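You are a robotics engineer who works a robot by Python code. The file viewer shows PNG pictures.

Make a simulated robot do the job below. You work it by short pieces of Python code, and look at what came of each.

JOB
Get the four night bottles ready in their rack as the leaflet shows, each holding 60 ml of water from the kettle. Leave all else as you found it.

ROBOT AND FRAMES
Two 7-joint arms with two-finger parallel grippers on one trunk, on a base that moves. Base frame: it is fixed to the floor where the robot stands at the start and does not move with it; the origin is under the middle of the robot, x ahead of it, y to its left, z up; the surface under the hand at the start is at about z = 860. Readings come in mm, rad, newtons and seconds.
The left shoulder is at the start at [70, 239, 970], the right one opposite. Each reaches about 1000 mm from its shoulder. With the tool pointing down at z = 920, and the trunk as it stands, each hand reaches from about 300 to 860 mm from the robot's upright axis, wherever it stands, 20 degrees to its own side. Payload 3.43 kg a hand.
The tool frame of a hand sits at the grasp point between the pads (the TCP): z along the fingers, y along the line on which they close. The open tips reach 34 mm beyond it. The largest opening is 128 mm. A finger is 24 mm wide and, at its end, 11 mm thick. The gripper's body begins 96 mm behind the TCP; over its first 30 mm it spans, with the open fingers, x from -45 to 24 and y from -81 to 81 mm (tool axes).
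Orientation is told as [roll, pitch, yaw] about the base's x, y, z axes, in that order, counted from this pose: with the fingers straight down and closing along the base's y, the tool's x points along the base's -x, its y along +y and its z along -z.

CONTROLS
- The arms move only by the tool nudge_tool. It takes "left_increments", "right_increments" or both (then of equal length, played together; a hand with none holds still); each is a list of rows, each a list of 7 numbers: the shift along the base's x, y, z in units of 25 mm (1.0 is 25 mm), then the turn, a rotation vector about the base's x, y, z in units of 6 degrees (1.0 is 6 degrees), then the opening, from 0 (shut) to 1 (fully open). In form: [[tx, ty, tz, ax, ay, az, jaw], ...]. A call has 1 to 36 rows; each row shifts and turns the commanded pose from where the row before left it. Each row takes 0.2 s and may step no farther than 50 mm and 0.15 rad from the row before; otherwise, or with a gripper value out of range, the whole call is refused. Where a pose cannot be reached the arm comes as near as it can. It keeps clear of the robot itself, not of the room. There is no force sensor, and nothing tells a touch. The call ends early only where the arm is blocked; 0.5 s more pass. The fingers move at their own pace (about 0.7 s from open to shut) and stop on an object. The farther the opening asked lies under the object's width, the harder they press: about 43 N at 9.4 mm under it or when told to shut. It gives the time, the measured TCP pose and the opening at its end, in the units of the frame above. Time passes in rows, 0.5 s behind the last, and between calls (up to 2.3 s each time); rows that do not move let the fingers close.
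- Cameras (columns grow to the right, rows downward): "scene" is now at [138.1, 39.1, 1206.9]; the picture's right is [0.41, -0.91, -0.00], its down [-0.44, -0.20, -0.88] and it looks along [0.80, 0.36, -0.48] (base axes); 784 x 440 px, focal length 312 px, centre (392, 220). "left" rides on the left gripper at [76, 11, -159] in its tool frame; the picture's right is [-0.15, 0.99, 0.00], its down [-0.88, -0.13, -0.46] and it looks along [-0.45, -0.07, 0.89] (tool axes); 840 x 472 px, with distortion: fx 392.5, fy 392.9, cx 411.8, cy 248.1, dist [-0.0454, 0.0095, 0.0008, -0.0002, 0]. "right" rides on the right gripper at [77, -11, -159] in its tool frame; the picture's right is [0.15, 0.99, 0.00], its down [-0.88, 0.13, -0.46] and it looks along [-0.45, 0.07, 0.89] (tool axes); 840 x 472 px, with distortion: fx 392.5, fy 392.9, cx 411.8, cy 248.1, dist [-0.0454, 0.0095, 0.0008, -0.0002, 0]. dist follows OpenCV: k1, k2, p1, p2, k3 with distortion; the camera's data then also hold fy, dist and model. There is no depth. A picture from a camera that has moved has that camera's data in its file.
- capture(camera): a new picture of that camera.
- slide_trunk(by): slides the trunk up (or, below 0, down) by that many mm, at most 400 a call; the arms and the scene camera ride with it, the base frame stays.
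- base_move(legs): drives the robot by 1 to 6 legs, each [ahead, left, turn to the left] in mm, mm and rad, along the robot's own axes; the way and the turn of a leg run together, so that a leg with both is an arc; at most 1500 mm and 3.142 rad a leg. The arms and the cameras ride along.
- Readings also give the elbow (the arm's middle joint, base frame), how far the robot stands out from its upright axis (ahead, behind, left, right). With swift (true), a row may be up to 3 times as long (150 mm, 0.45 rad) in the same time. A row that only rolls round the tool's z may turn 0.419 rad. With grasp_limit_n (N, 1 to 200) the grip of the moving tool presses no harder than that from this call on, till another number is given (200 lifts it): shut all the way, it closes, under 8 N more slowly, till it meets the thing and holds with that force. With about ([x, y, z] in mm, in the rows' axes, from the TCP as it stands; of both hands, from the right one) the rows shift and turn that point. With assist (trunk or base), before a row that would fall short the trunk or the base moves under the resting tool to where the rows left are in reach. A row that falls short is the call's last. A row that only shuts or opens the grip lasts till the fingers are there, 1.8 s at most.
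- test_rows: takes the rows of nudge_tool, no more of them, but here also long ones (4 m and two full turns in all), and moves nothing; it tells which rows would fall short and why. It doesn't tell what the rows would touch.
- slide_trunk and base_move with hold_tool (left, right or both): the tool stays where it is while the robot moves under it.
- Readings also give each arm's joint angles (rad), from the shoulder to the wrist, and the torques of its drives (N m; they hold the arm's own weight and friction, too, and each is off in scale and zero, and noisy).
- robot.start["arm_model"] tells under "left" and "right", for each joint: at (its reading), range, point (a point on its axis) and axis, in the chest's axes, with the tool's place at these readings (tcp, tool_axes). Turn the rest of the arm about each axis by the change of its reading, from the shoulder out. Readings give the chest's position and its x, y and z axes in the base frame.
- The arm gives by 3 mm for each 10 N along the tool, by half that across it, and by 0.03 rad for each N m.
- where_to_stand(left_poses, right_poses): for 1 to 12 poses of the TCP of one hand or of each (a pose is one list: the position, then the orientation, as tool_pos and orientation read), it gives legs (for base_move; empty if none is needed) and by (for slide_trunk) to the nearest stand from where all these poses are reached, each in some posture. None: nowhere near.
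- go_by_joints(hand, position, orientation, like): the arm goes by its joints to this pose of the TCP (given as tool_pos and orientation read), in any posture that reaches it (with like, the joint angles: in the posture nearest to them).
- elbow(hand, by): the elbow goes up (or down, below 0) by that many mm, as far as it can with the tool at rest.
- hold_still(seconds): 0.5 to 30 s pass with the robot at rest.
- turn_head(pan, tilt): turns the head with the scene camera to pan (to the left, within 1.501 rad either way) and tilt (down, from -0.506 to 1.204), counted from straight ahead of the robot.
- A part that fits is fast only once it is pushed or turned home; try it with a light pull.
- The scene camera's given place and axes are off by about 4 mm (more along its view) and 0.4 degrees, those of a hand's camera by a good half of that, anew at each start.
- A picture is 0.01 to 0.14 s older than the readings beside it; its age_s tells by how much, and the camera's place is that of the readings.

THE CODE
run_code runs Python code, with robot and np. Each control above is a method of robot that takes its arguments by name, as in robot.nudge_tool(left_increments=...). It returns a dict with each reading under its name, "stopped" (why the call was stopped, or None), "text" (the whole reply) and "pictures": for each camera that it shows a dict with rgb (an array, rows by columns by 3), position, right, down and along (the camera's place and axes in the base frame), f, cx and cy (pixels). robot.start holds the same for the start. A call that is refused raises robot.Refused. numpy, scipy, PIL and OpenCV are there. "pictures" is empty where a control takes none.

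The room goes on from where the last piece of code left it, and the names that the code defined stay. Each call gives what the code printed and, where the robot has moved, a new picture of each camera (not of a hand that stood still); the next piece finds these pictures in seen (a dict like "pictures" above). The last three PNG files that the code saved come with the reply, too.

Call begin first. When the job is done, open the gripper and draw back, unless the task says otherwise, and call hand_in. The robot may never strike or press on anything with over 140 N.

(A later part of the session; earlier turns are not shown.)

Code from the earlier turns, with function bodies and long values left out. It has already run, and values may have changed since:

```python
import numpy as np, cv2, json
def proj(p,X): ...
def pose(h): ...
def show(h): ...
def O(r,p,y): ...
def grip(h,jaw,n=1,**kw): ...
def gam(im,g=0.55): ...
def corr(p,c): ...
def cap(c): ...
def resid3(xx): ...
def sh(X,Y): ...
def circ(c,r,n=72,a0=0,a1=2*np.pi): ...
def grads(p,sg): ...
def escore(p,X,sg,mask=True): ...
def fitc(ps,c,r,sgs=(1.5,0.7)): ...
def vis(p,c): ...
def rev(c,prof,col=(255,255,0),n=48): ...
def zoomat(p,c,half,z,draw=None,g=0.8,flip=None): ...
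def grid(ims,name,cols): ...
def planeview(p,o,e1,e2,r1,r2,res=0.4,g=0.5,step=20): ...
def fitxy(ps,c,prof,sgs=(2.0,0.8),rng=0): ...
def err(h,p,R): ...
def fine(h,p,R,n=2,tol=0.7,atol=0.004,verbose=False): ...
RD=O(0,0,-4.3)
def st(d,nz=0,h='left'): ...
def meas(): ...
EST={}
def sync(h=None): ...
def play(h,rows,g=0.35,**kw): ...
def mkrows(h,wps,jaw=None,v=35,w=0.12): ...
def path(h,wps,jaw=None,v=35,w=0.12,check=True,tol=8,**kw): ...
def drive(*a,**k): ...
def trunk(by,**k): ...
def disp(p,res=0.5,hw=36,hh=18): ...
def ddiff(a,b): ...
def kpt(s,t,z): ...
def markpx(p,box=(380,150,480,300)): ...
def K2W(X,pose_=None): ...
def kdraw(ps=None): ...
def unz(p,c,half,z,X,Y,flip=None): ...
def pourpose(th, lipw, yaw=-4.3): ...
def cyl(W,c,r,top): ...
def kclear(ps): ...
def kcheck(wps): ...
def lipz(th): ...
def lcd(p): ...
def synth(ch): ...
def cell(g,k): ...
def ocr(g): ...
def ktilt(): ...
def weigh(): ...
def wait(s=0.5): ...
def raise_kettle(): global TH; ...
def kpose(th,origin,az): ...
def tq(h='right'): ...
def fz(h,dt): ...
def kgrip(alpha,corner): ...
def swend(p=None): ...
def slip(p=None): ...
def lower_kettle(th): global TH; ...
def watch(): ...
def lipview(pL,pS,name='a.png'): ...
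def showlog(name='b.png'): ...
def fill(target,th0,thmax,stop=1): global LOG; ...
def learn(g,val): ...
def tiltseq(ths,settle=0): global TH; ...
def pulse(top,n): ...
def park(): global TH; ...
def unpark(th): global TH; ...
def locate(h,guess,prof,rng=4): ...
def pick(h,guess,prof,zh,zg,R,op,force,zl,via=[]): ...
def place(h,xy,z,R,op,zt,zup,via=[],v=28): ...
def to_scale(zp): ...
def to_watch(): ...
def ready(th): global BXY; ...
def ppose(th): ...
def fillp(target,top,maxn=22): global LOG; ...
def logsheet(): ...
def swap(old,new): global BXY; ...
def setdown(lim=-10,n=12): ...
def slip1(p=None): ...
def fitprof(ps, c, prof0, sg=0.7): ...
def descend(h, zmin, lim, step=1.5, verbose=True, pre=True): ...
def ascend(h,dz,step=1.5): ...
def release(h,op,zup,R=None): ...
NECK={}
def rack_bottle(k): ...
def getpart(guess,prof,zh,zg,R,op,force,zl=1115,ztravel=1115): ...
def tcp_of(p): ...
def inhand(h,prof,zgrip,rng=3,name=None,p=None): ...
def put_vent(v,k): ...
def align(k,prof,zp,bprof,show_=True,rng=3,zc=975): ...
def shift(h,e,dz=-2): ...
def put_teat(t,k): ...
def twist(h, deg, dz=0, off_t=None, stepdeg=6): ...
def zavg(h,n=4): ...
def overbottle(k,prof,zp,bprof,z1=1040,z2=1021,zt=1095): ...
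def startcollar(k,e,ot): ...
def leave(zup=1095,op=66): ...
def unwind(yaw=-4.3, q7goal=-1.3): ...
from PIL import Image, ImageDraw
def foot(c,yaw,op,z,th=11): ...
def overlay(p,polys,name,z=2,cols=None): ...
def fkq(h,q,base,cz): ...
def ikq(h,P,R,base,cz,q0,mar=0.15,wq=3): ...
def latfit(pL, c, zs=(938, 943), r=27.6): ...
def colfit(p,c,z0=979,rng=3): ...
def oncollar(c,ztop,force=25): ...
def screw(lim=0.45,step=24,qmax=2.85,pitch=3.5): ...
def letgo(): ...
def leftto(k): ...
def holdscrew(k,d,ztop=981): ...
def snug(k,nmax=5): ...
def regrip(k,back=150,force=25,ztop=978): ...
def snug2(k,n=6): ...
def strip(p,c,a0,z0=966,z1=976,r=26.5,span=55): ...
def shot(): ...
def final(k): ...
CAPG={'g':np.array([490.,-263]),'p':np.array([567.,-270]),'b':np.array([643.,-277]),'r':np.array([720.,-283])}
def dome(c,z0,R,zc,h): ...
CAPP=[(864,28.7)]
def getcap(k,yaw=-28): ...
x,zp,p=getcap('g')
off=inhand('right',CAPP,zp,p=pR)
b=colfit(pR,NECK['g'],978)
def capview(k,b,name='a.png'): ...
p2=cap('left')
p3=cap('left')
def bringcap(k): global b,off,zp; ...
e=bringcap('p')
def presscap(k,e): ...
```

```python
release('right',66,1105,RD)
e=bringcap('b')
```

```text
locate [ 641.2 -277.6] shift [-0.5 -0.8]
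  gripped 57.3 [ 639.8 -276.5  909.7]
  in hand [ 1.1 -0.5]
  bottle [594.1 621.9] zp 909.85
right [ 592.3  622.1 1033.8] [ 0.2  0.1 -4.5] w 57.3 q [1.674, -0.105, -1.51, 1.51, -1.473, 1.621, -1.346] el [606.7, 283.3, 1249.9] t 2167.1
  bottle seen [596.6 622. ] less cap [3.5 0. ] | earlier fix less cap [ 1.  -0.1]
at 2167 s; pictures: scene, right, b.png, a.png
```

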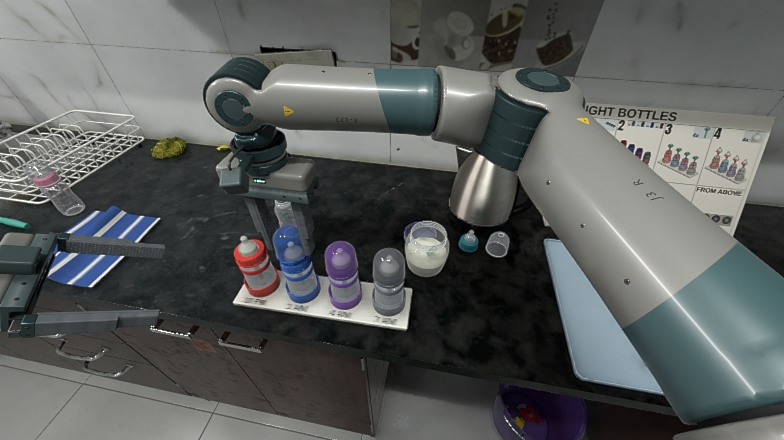

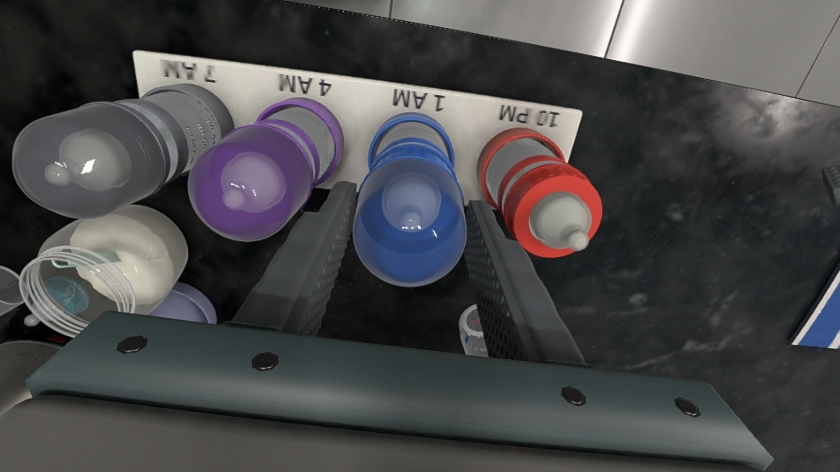

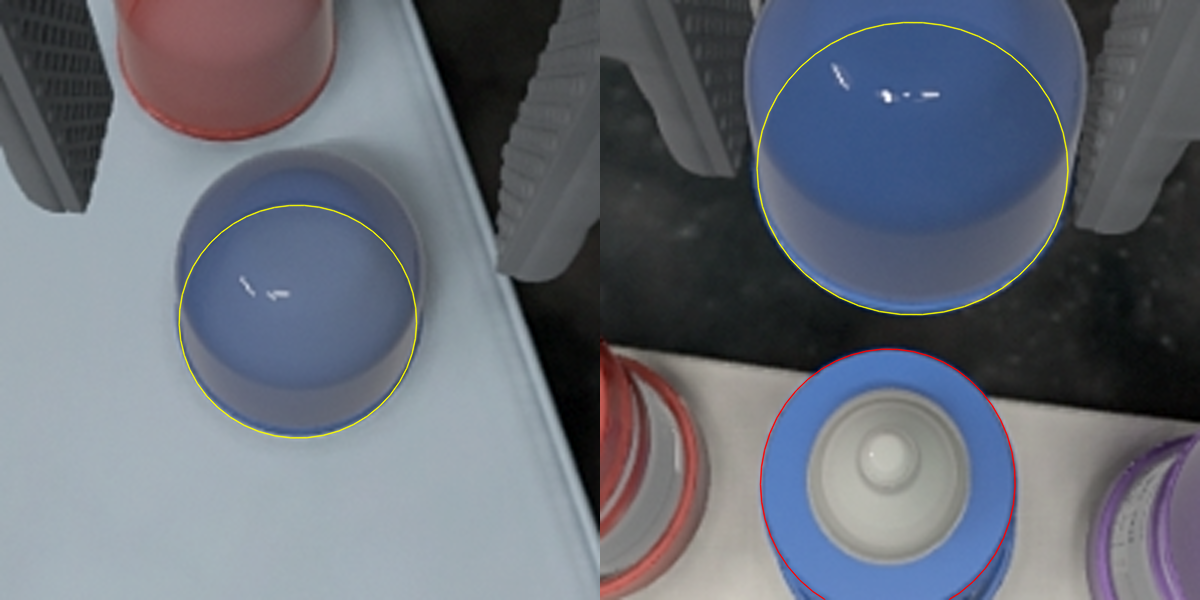

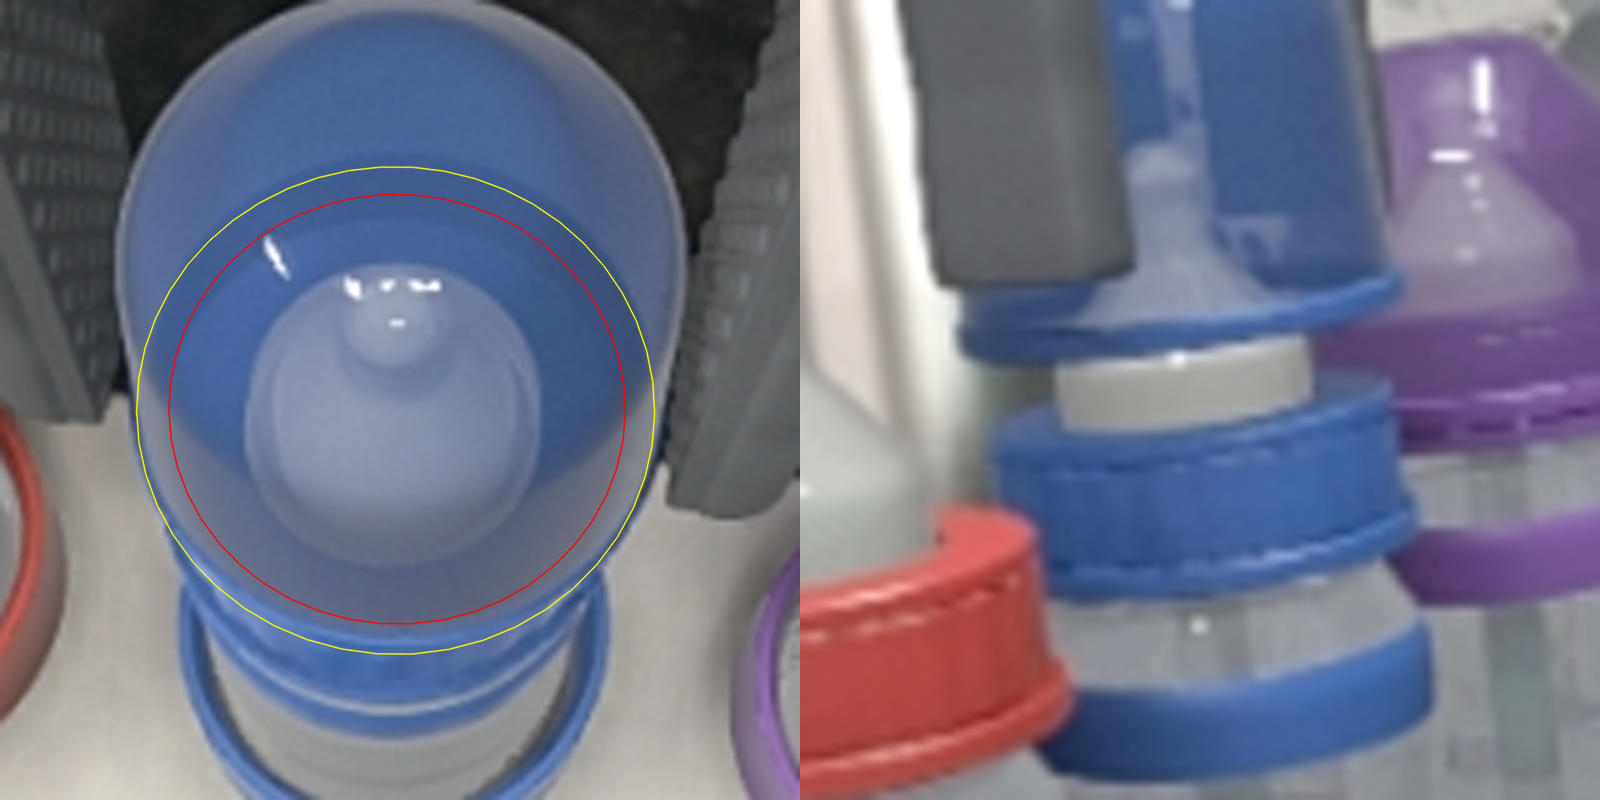

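```python
presscap('b',np.array([0.3,0.2]))
```

```text
cmd z, read z, N: 1026.8/1026.3/-0.1 1023.8/1023.8/-0.4 1020.8/1020.1/0.0 1017.8/1016.8/0.3 1014.8/1015.0/-0.3 1012.8/1013.0/0.6
  cmd z, read z, N: 1011.4/1012.0/-1.5 1009.8/1011.3/-0.6 1008.4/1008.4/-1.5 1006.8/1007.1/1.4 1005.4/1007.1/4.7 1003.8/1007.1/10.9 1002.4/1007.0/16.4 1000.8/1007.0/21.0 999.4/1007.0/24.7 997.8/1006.9/30.3
  seat at 97.04999999999995
  up: cmd z, read z, N: 1001.8/1007.0/11.4 1005.8/1008.6/22.5 1009.8/1008.9/34.4 1013.8/1011.3/35.3
right [ 592.2  621.5 1011.3] [-0.5  0.2 -4.4] w 56.9 q [1.646, -0.106, -1.538, 1.515, -1.497, 1.604, -1.34] el [607.7, 279.7, 1239.5] t 2183.8
  cmd z, read z, N: 1010.4/1009.8/1.6 1008.4/1007.3/3.4 1006.4/1007.2/9.7
right [ 593.   622.4 1007.3] [-0.5  0.2 -4.4] w 56.9 q [1.641, -0.108, -1.541, 1.511, -1.503, 1.6, -1.342] el [607.2, 280.8, 1234.6] t 2187.4
at 2187 s; pictures: scene, right, a.png
```

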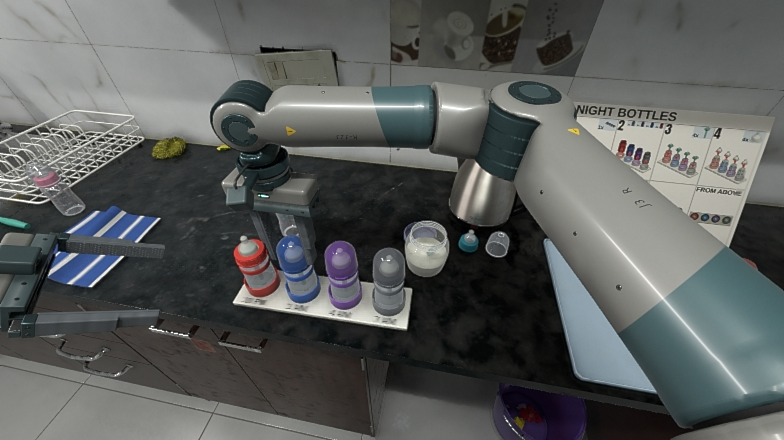

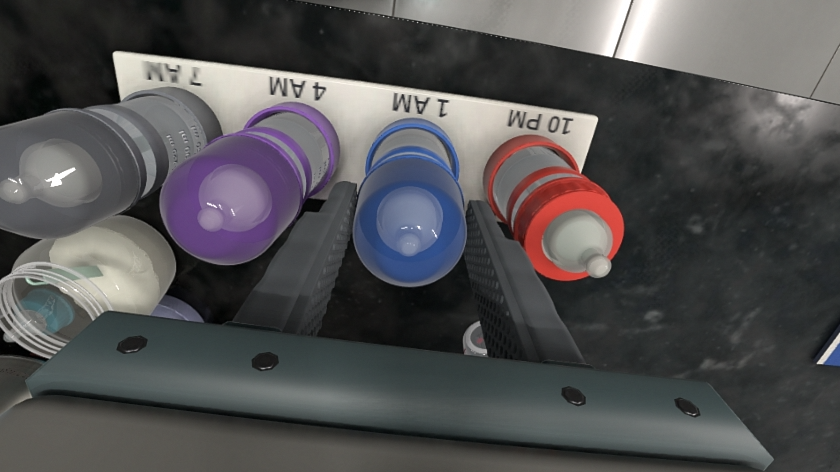

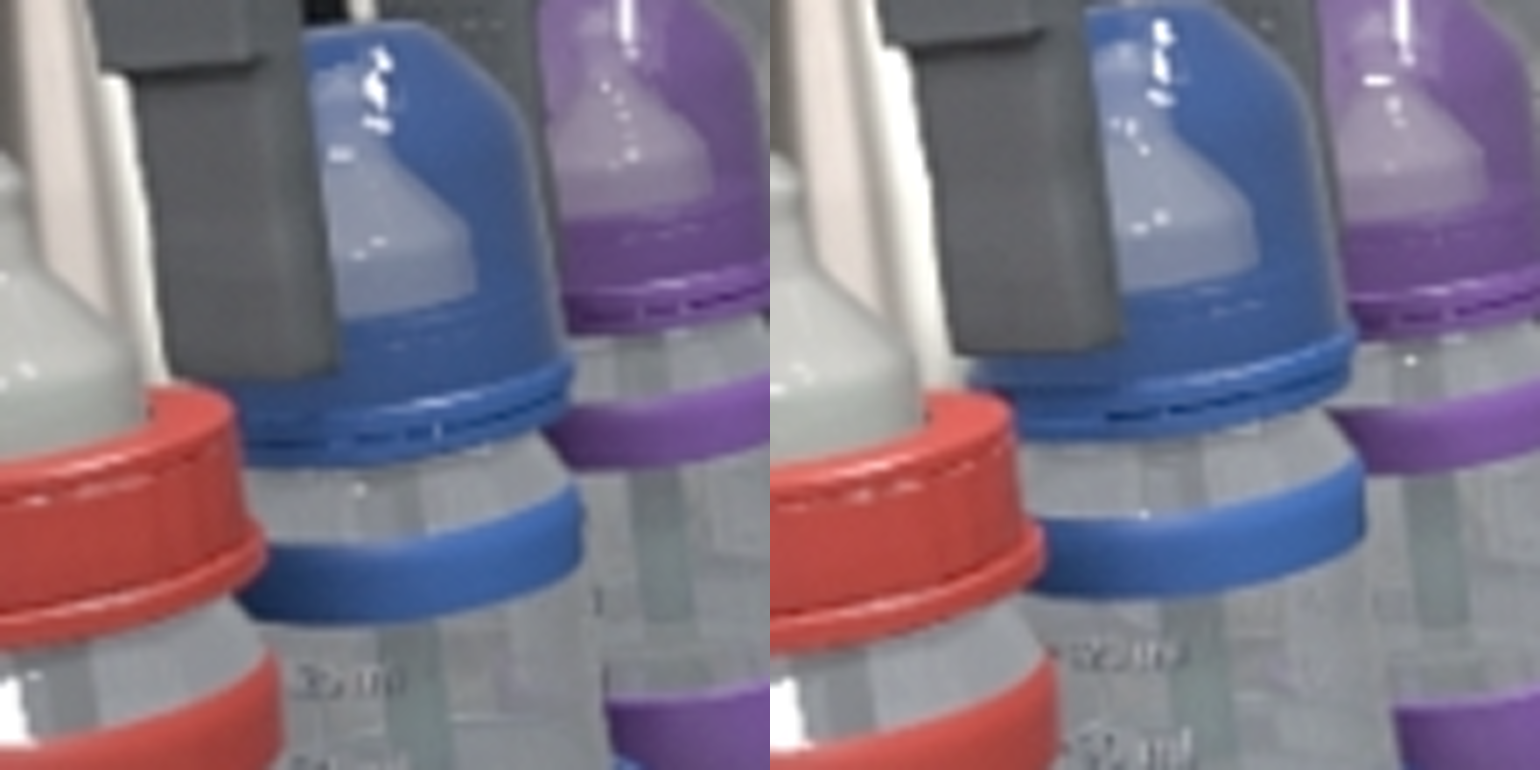

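```python
release('right',66,1105,RD)
e=bringcap('r')
```

```text
locate [ 716.7 -282.9] shift [-2.   0.1]
  gripped 57.1 [ 716.6 -282.5  911. ]
  in hand [ 3.4 -0.9]
  bottle [598.3 710.4] zp 910.6575
right [ 594.6  711.3 1032.8] [-0.3  0.3 -4.2] w 57.1 q [1.686, -0.333, -1.527, 1.164, -1.473, 1.618, -1.468] el [570.7, 371.8, 1252.2] t 2222.2
  bottle seen [599.8 709.2] less cap [ 2.2 -2. ] | earlier fix less cap [ 0.7 -0.8]
at 2222 s; pictures: scene, right, b.png, a.png
```

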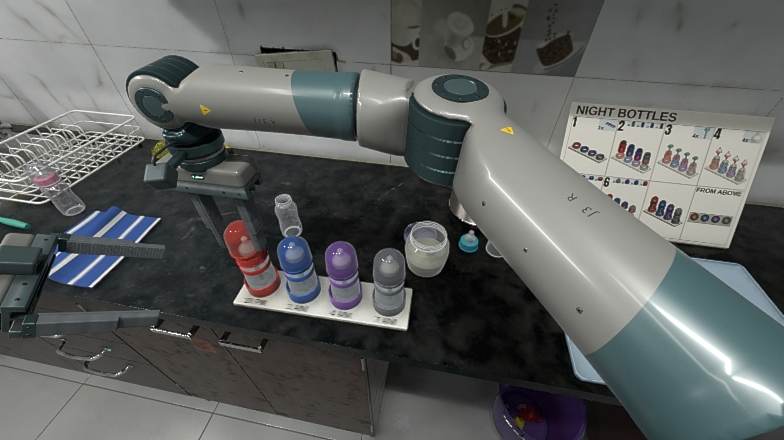

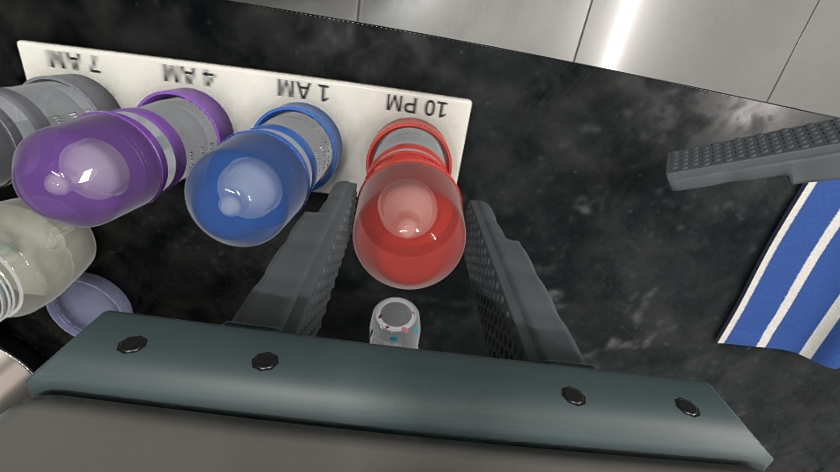

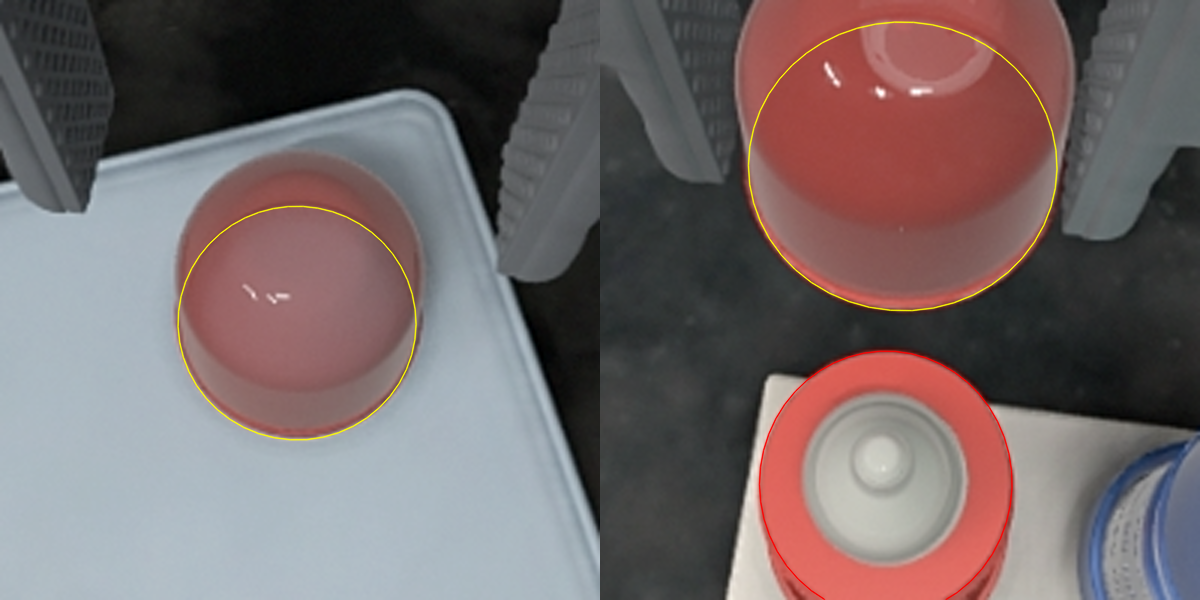

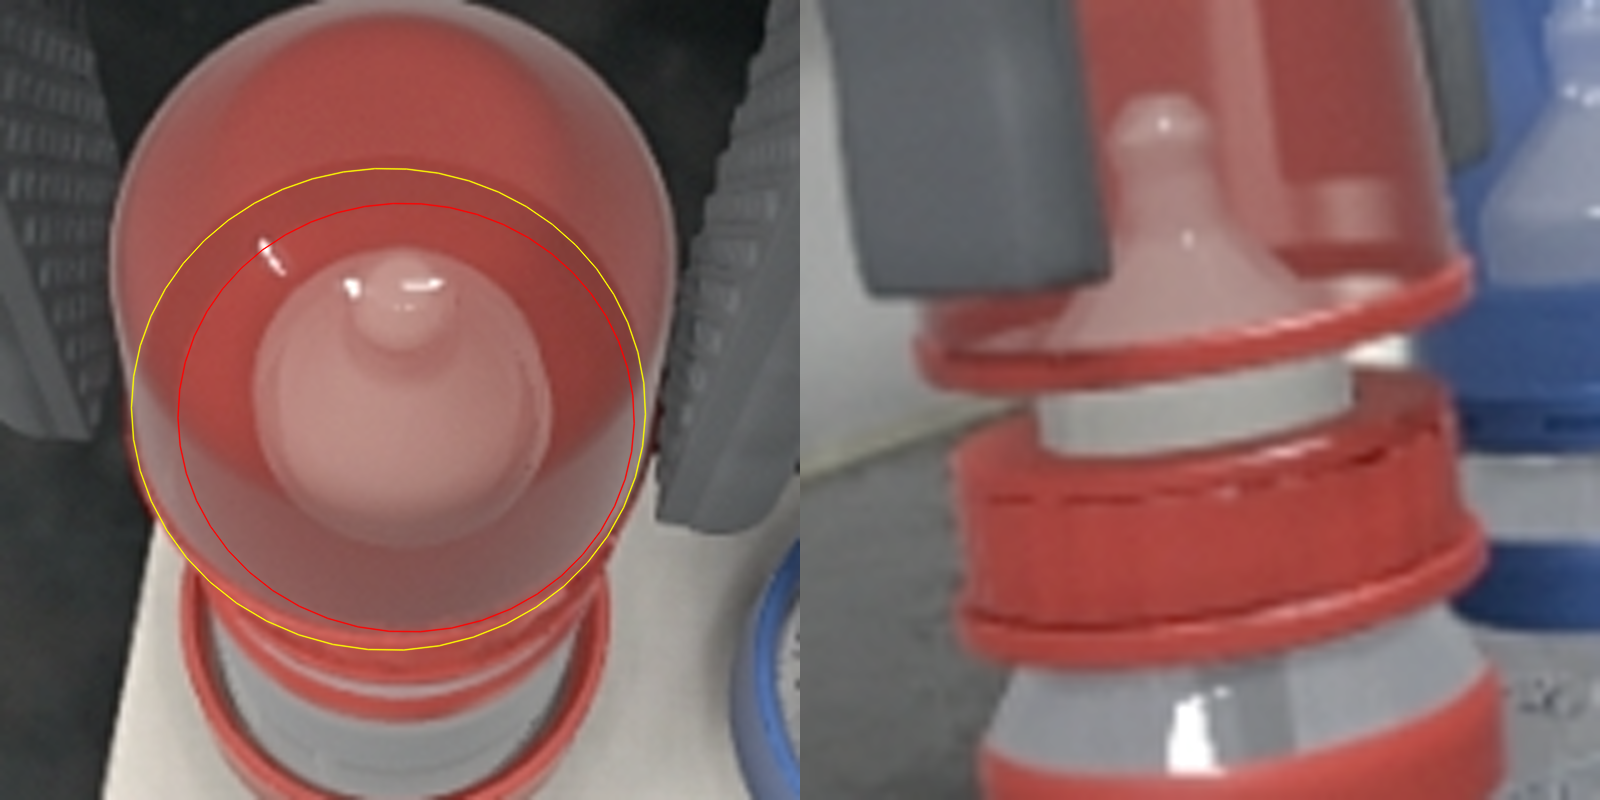

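```python
shift('right',[1.7,-1.6],-1); wait(); e=capview('r',b+[1,-1],'b.png')
presscap('r',np.clip(e,-1,1)*0.6)
```

```text
bottle seen [601.9 710.6] less cap [2.4 0.8] | earlier fix less cap [-0.2 -0.4]
  cmd z, read z, N: 1025.4/1025.3/-0.7 1022.4/1023.7/-0.4 1019.4/1019.2/0.5 1016.4/1016.9/-0.8 1013.7/1013.7/0.3
  cmd z, read z, N: 1012.2/1012.6/-0.4 1010.7/1010.0/-0.1 1009.2/1008.9/-0.2 1007.7/1007.7/1.4 1006.2/1007.6/7.7 1004.7/1007.5/11.2 1003.2/1007.5/13.2 1001.7/1007.4/20.2 1000.2/1007.4/22.4 998.7/1007.4/28.9 997.2/1007.2/34.0
  seat at 96.54250000000002
  up: cmd z, read z, N: 1001.2/1007.3/10.9 1005.2/1007.4/23.6 1009.2/1007.8/36.1 1013.2/1012.3/38.7
right [ 597.1  710.5 1012.3] [ 0.   0.2 -4.2] w 56.6 q [1.658, -0.325, -1.552, 1.18, -1.492, 1.592, -1.464] el [574.4, 368.3, 1240.8] t 2241.4
  cmd z, read z, N: 1009.7/1008.8/0.4 1007.7/1008.7/5.9 1005.7/1008.3/11.5
right [ 596.5  710.6 1008.4] [ 0.   0.1 -4.2] w 56.6 q [1.653, -0.325, -1.557, 1.18, -1.497, 1.587, -1.464] el [572.5, 366.4, 1236.8] t 2245.1
at 2245 s; pictures: scene, right, b.png, a.png
```

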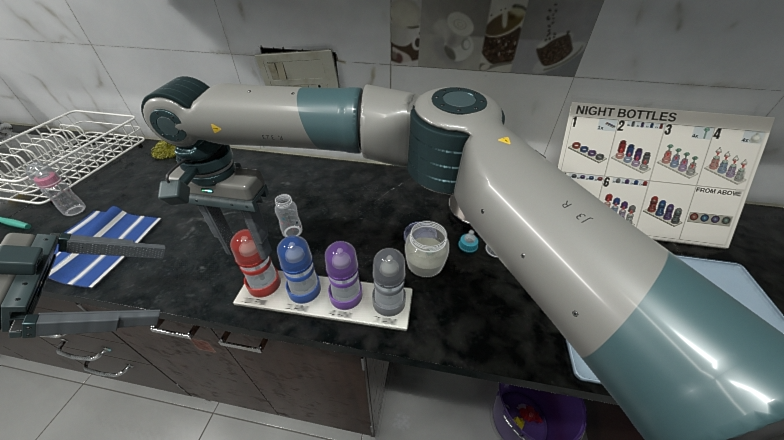

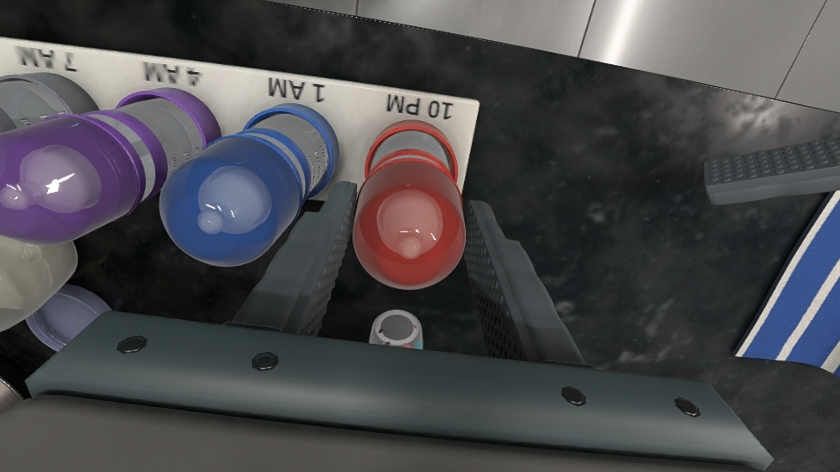

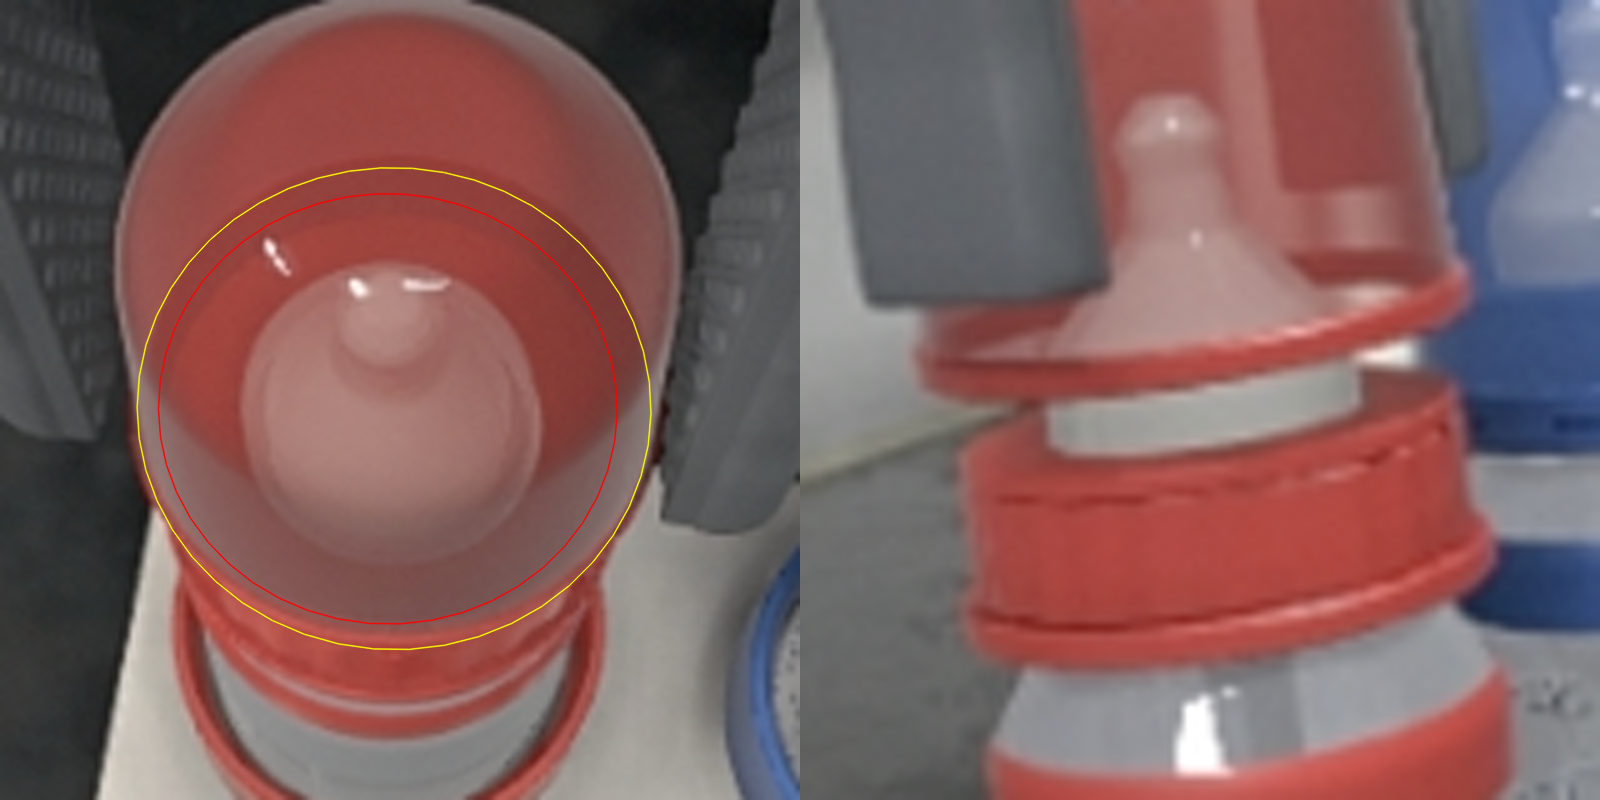

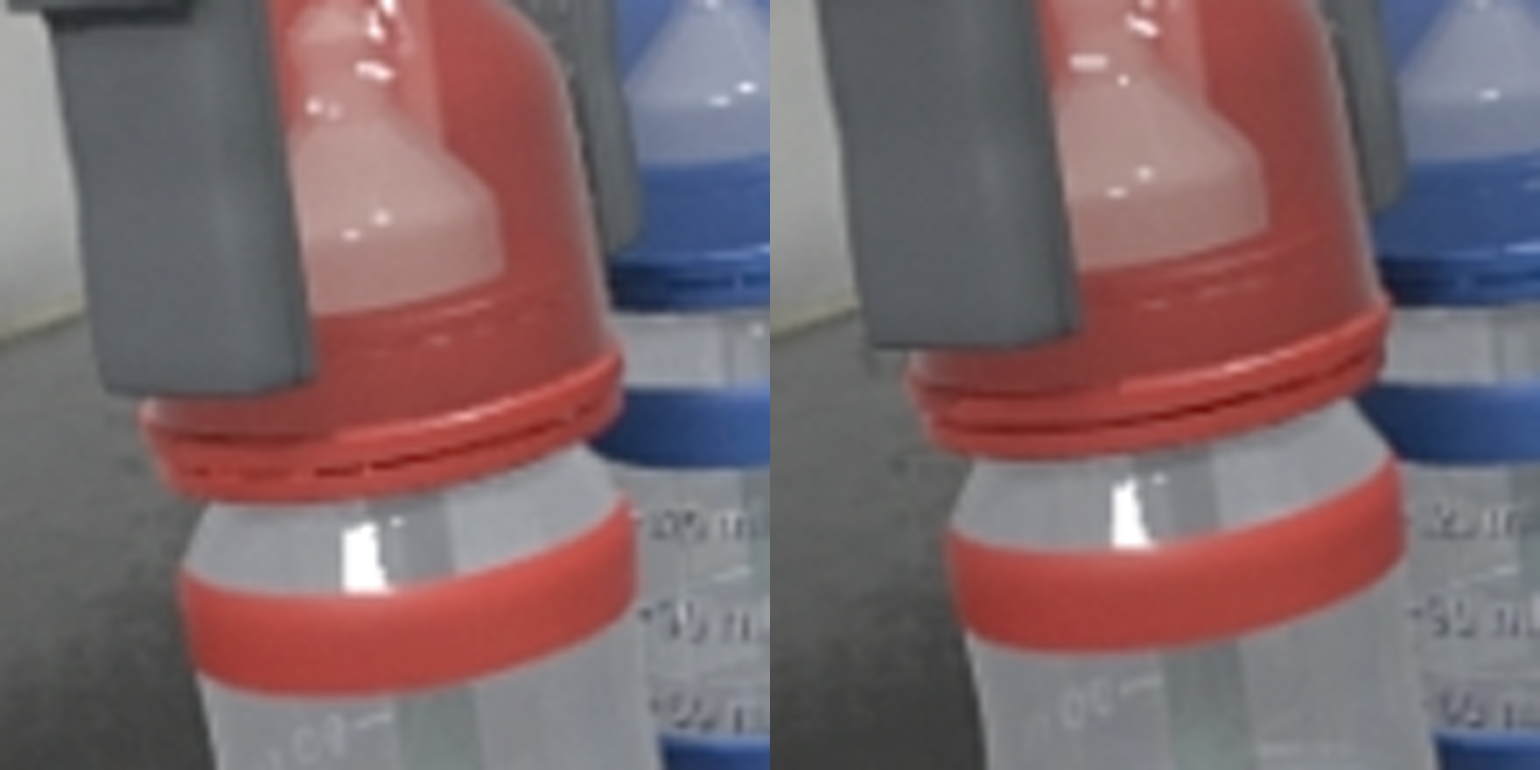

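```python
release('right',66,1105,RD)
path('right',[([590,580,1130],RD,25)],jaw=1); wait(); top=cap('right')
path('right',[([585,300,1130],RD,30),([600,-100,1130],O(0,0,-20),35)]); wait(); show('right')
sc=cap('scene'); lf=cap('left')
s0=robot.start['pictures']['scene']
Image.fromarray(np.hstack([s0['rgb'],sc['rgb']])).resize((1960,550),Image.BICUBIC).save('a.png')
grid([zoomat(lf,[590,600,945],140,3),zoomat(top,[590,580,980],210,2)],'b.png',2)
print({k:v for k,v in s0.items() if k!='rgb'}); print(robot.start['head pan, tilt'],robot.start['chest position'])
```

```text
right [ 601.6  -97.8 1130.1] [ -0.2  -0.2 -20. ] w 127.9 q [1.801, 1.426, -1.361, 1.89, -1.398, 1.972, -2.194] el [323.9, -244.9, 1229.1] t 2257.6
{'position': array([ 138.1,   39.1, 1206.9]), 'right': array([ 0.4, -0.9, -0. ]), 'down': array([-0.4, -0.2, -0.9]), 'along': array([ 0.8,  0.4, -0.5]), 'f': 311.5, 'cx': 392.0, 'cy': 220.0, 'age_s': 0.032}
[0.424, 0.496] [2.7, 0.8, 969.7]
at 2258 s; pictures: scene, right, a.png, b.png
```

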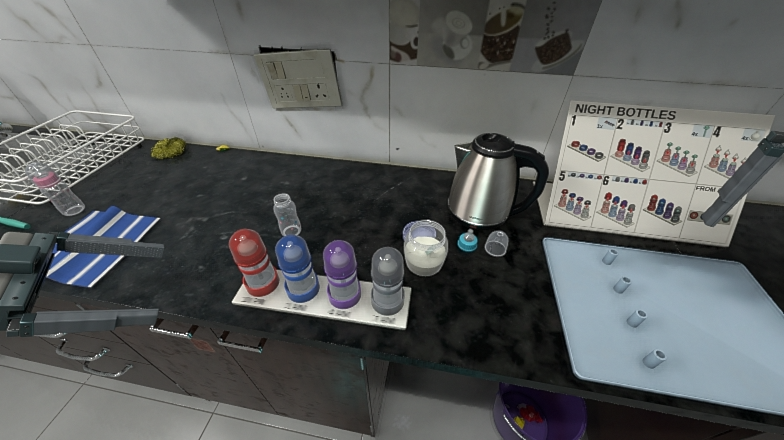

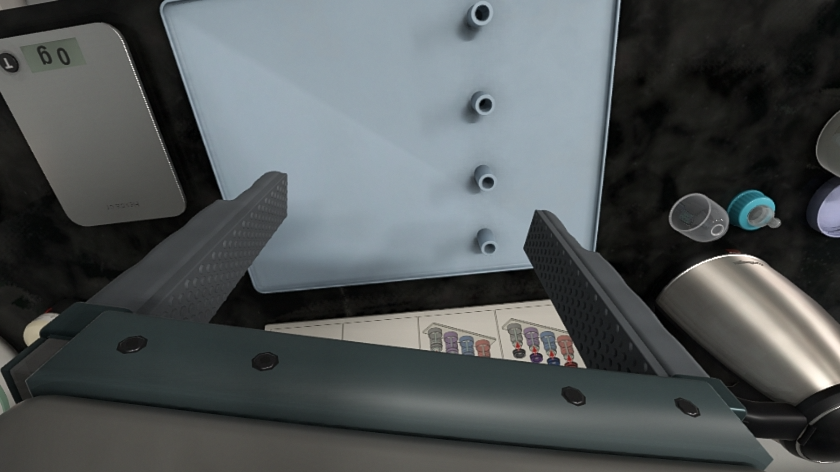

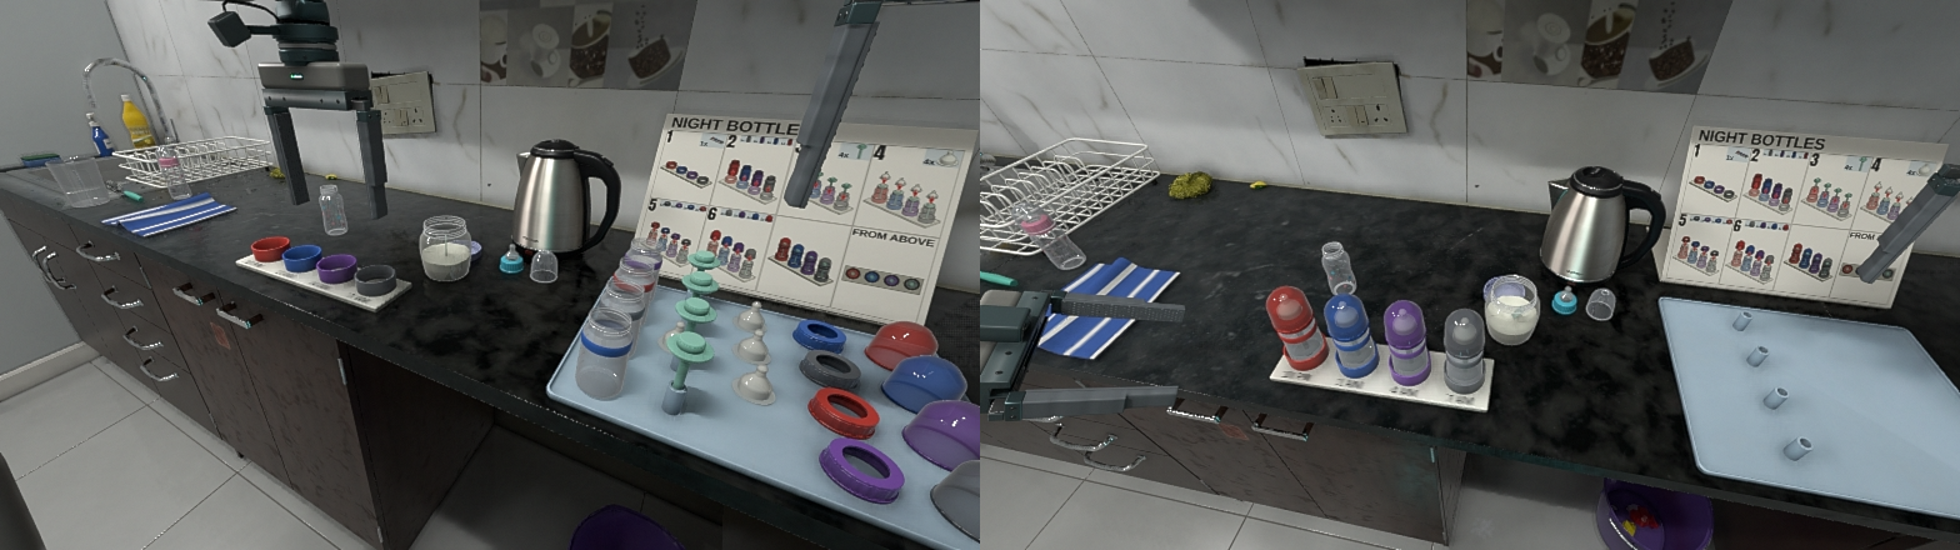

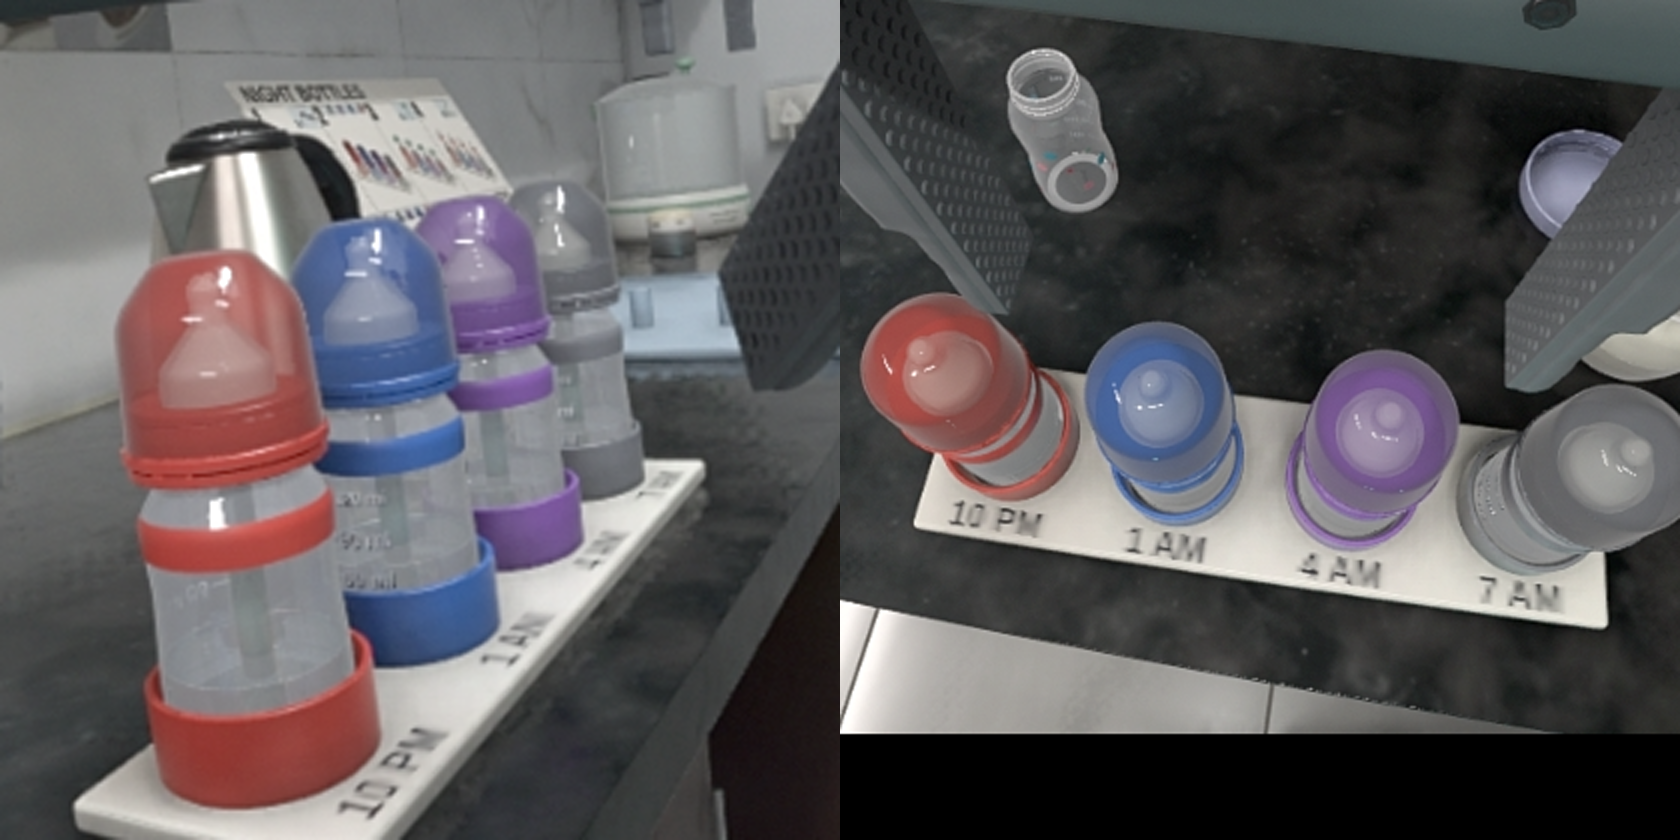

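```python
drive(-80,390,0.093); show('left'); show('right')
def warp(p,z=860):
    xs=np.arange(1050,430,-1.0); ys=np.arange(1200,-400,-1.0)
    X=np.array([[x,y,z] for x in xs for y in ys]); uv=proj(p,X).astype(np.float32).reshape(len(xs),len(ys),2)
    im=cv2.remap(p['rgb'],uv[...,0],uv[...,1],cv2.INTER_CUBIC).copy(); im=gam(im,0.75)
    for y in range(-400,1200,100): cv2.line(im,(1200-y,0),(1200-y,im.shape[0]),(255,255,0),1)
    for x in range(500,1050,100): cv2.line(im,(0,1050-x),(im.shape[1],1050-x),(255,255,0),1)
    return im
now=cap('scene')
Image.fromarray(np.vstack([warp(corr(dict(s0),'scene')),warp(sc)])).save('a.png')
```

```text
base [-79.2, 389.4, 0.097] 
left [ 301.2  827.2 1019.4] [  0.1 -58.  -59.5] w 128.1 q [2.03, 1.812, -2.103, 2.138, 2.288, -0.911, -1.094] el [-137.1, 1054.2, 1160.1] t 2259.9
right [ 417.8  -98.9 1130.1] [ -0.2  -0.2 -19.9] w 127.9 q [1.801, 1.426, -1.361, 1.89, -1.398, 1.972, -2.194] el [144.0, -249.0, 1231.3] t 2259.9
at 2260 s; pictures: scene, right, left, a.png
```

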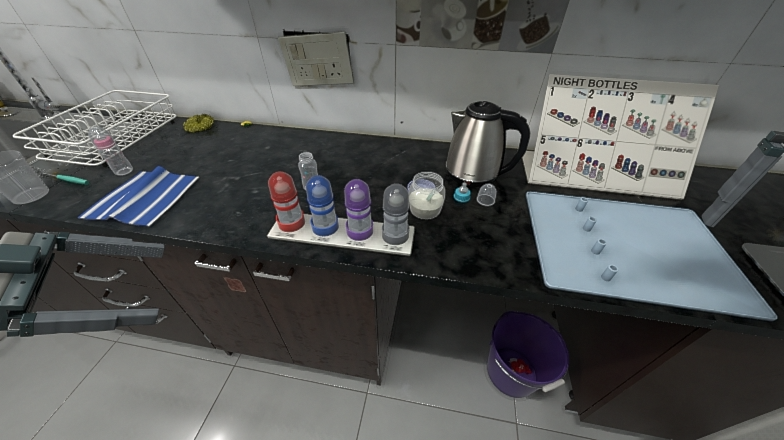

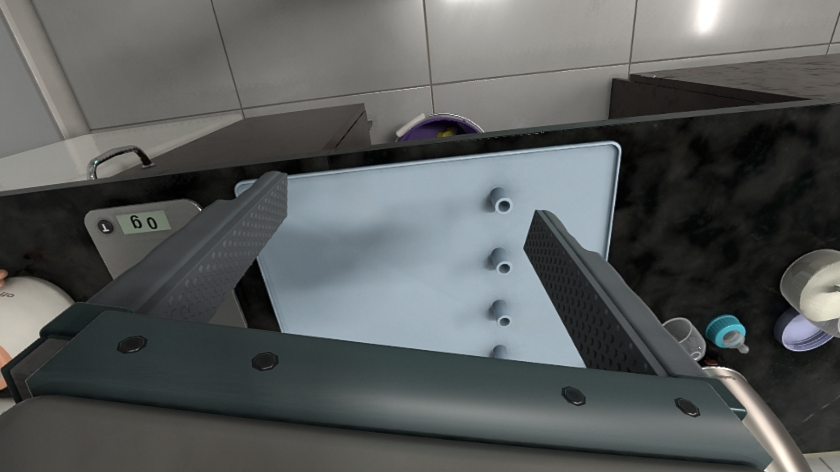

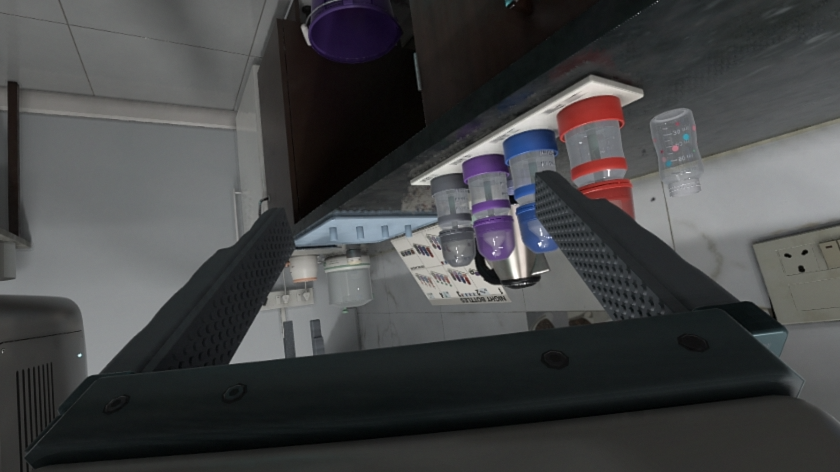

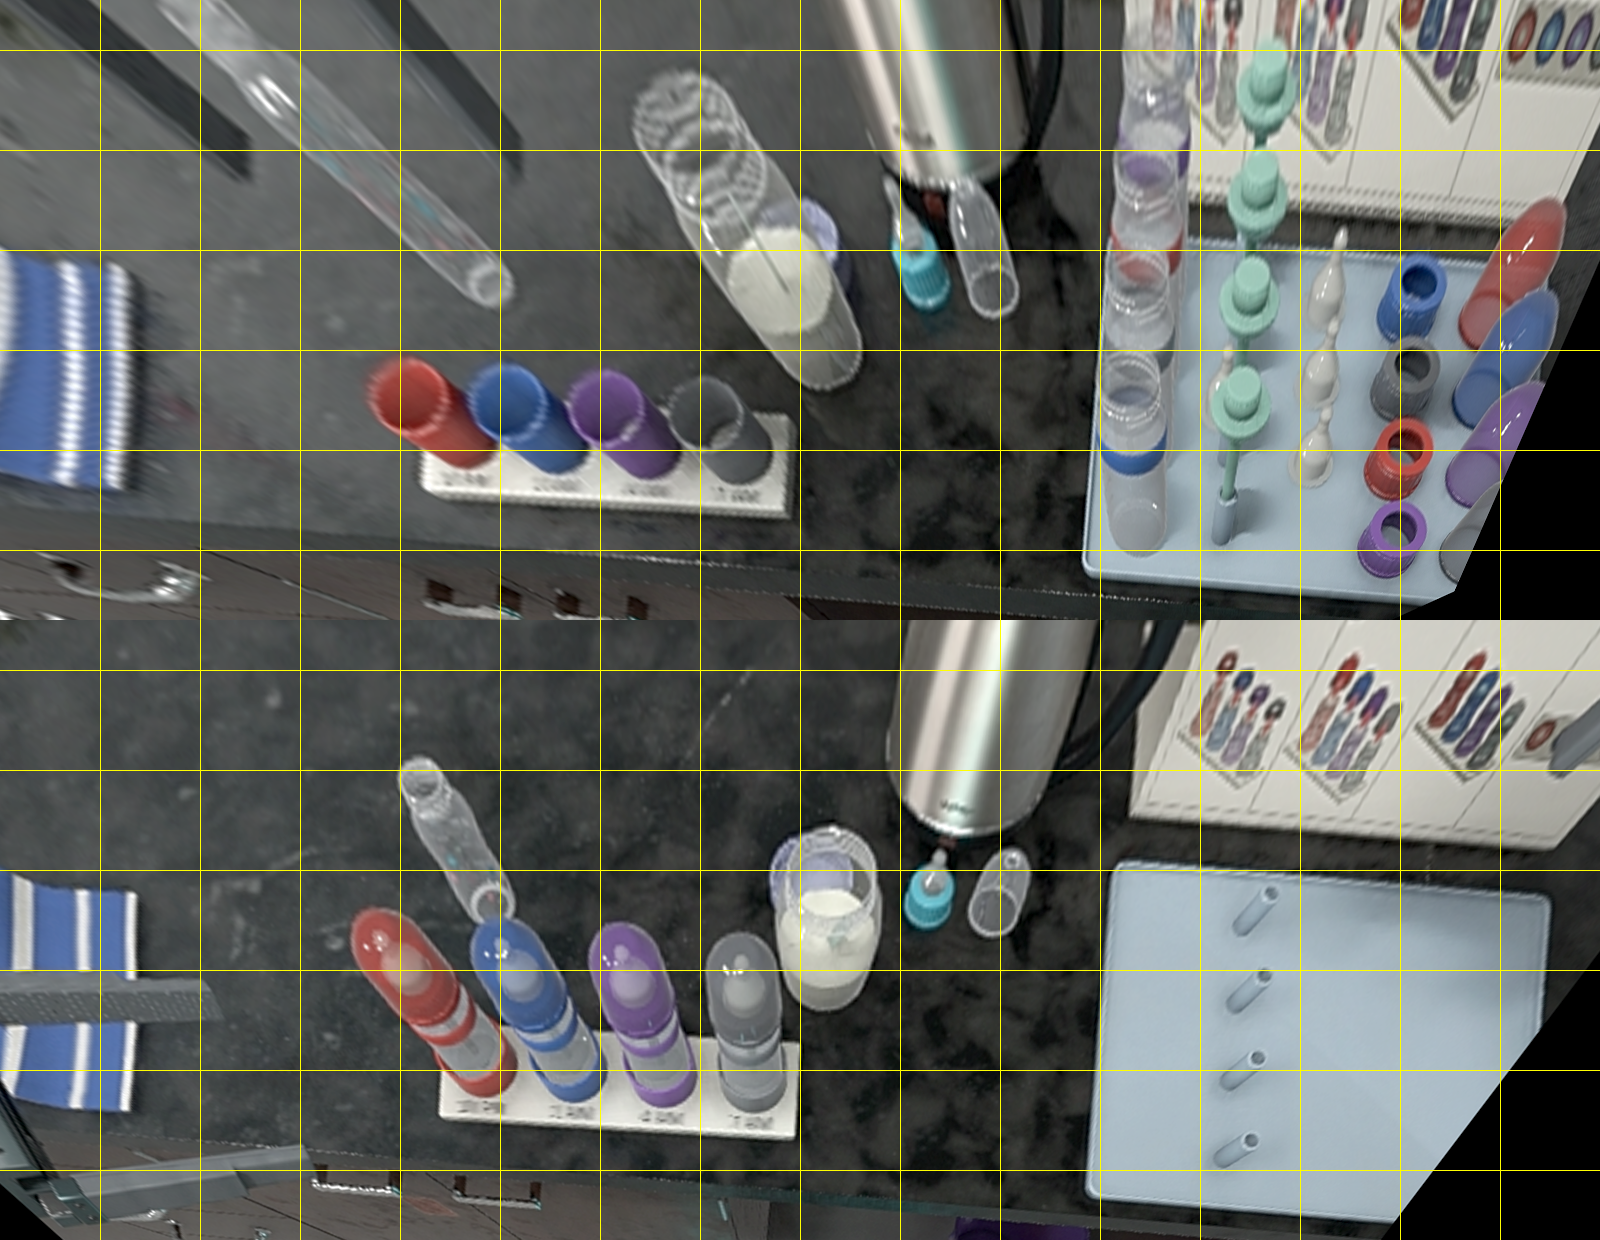

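Request:
hand_in()

```text
Handed in.
```

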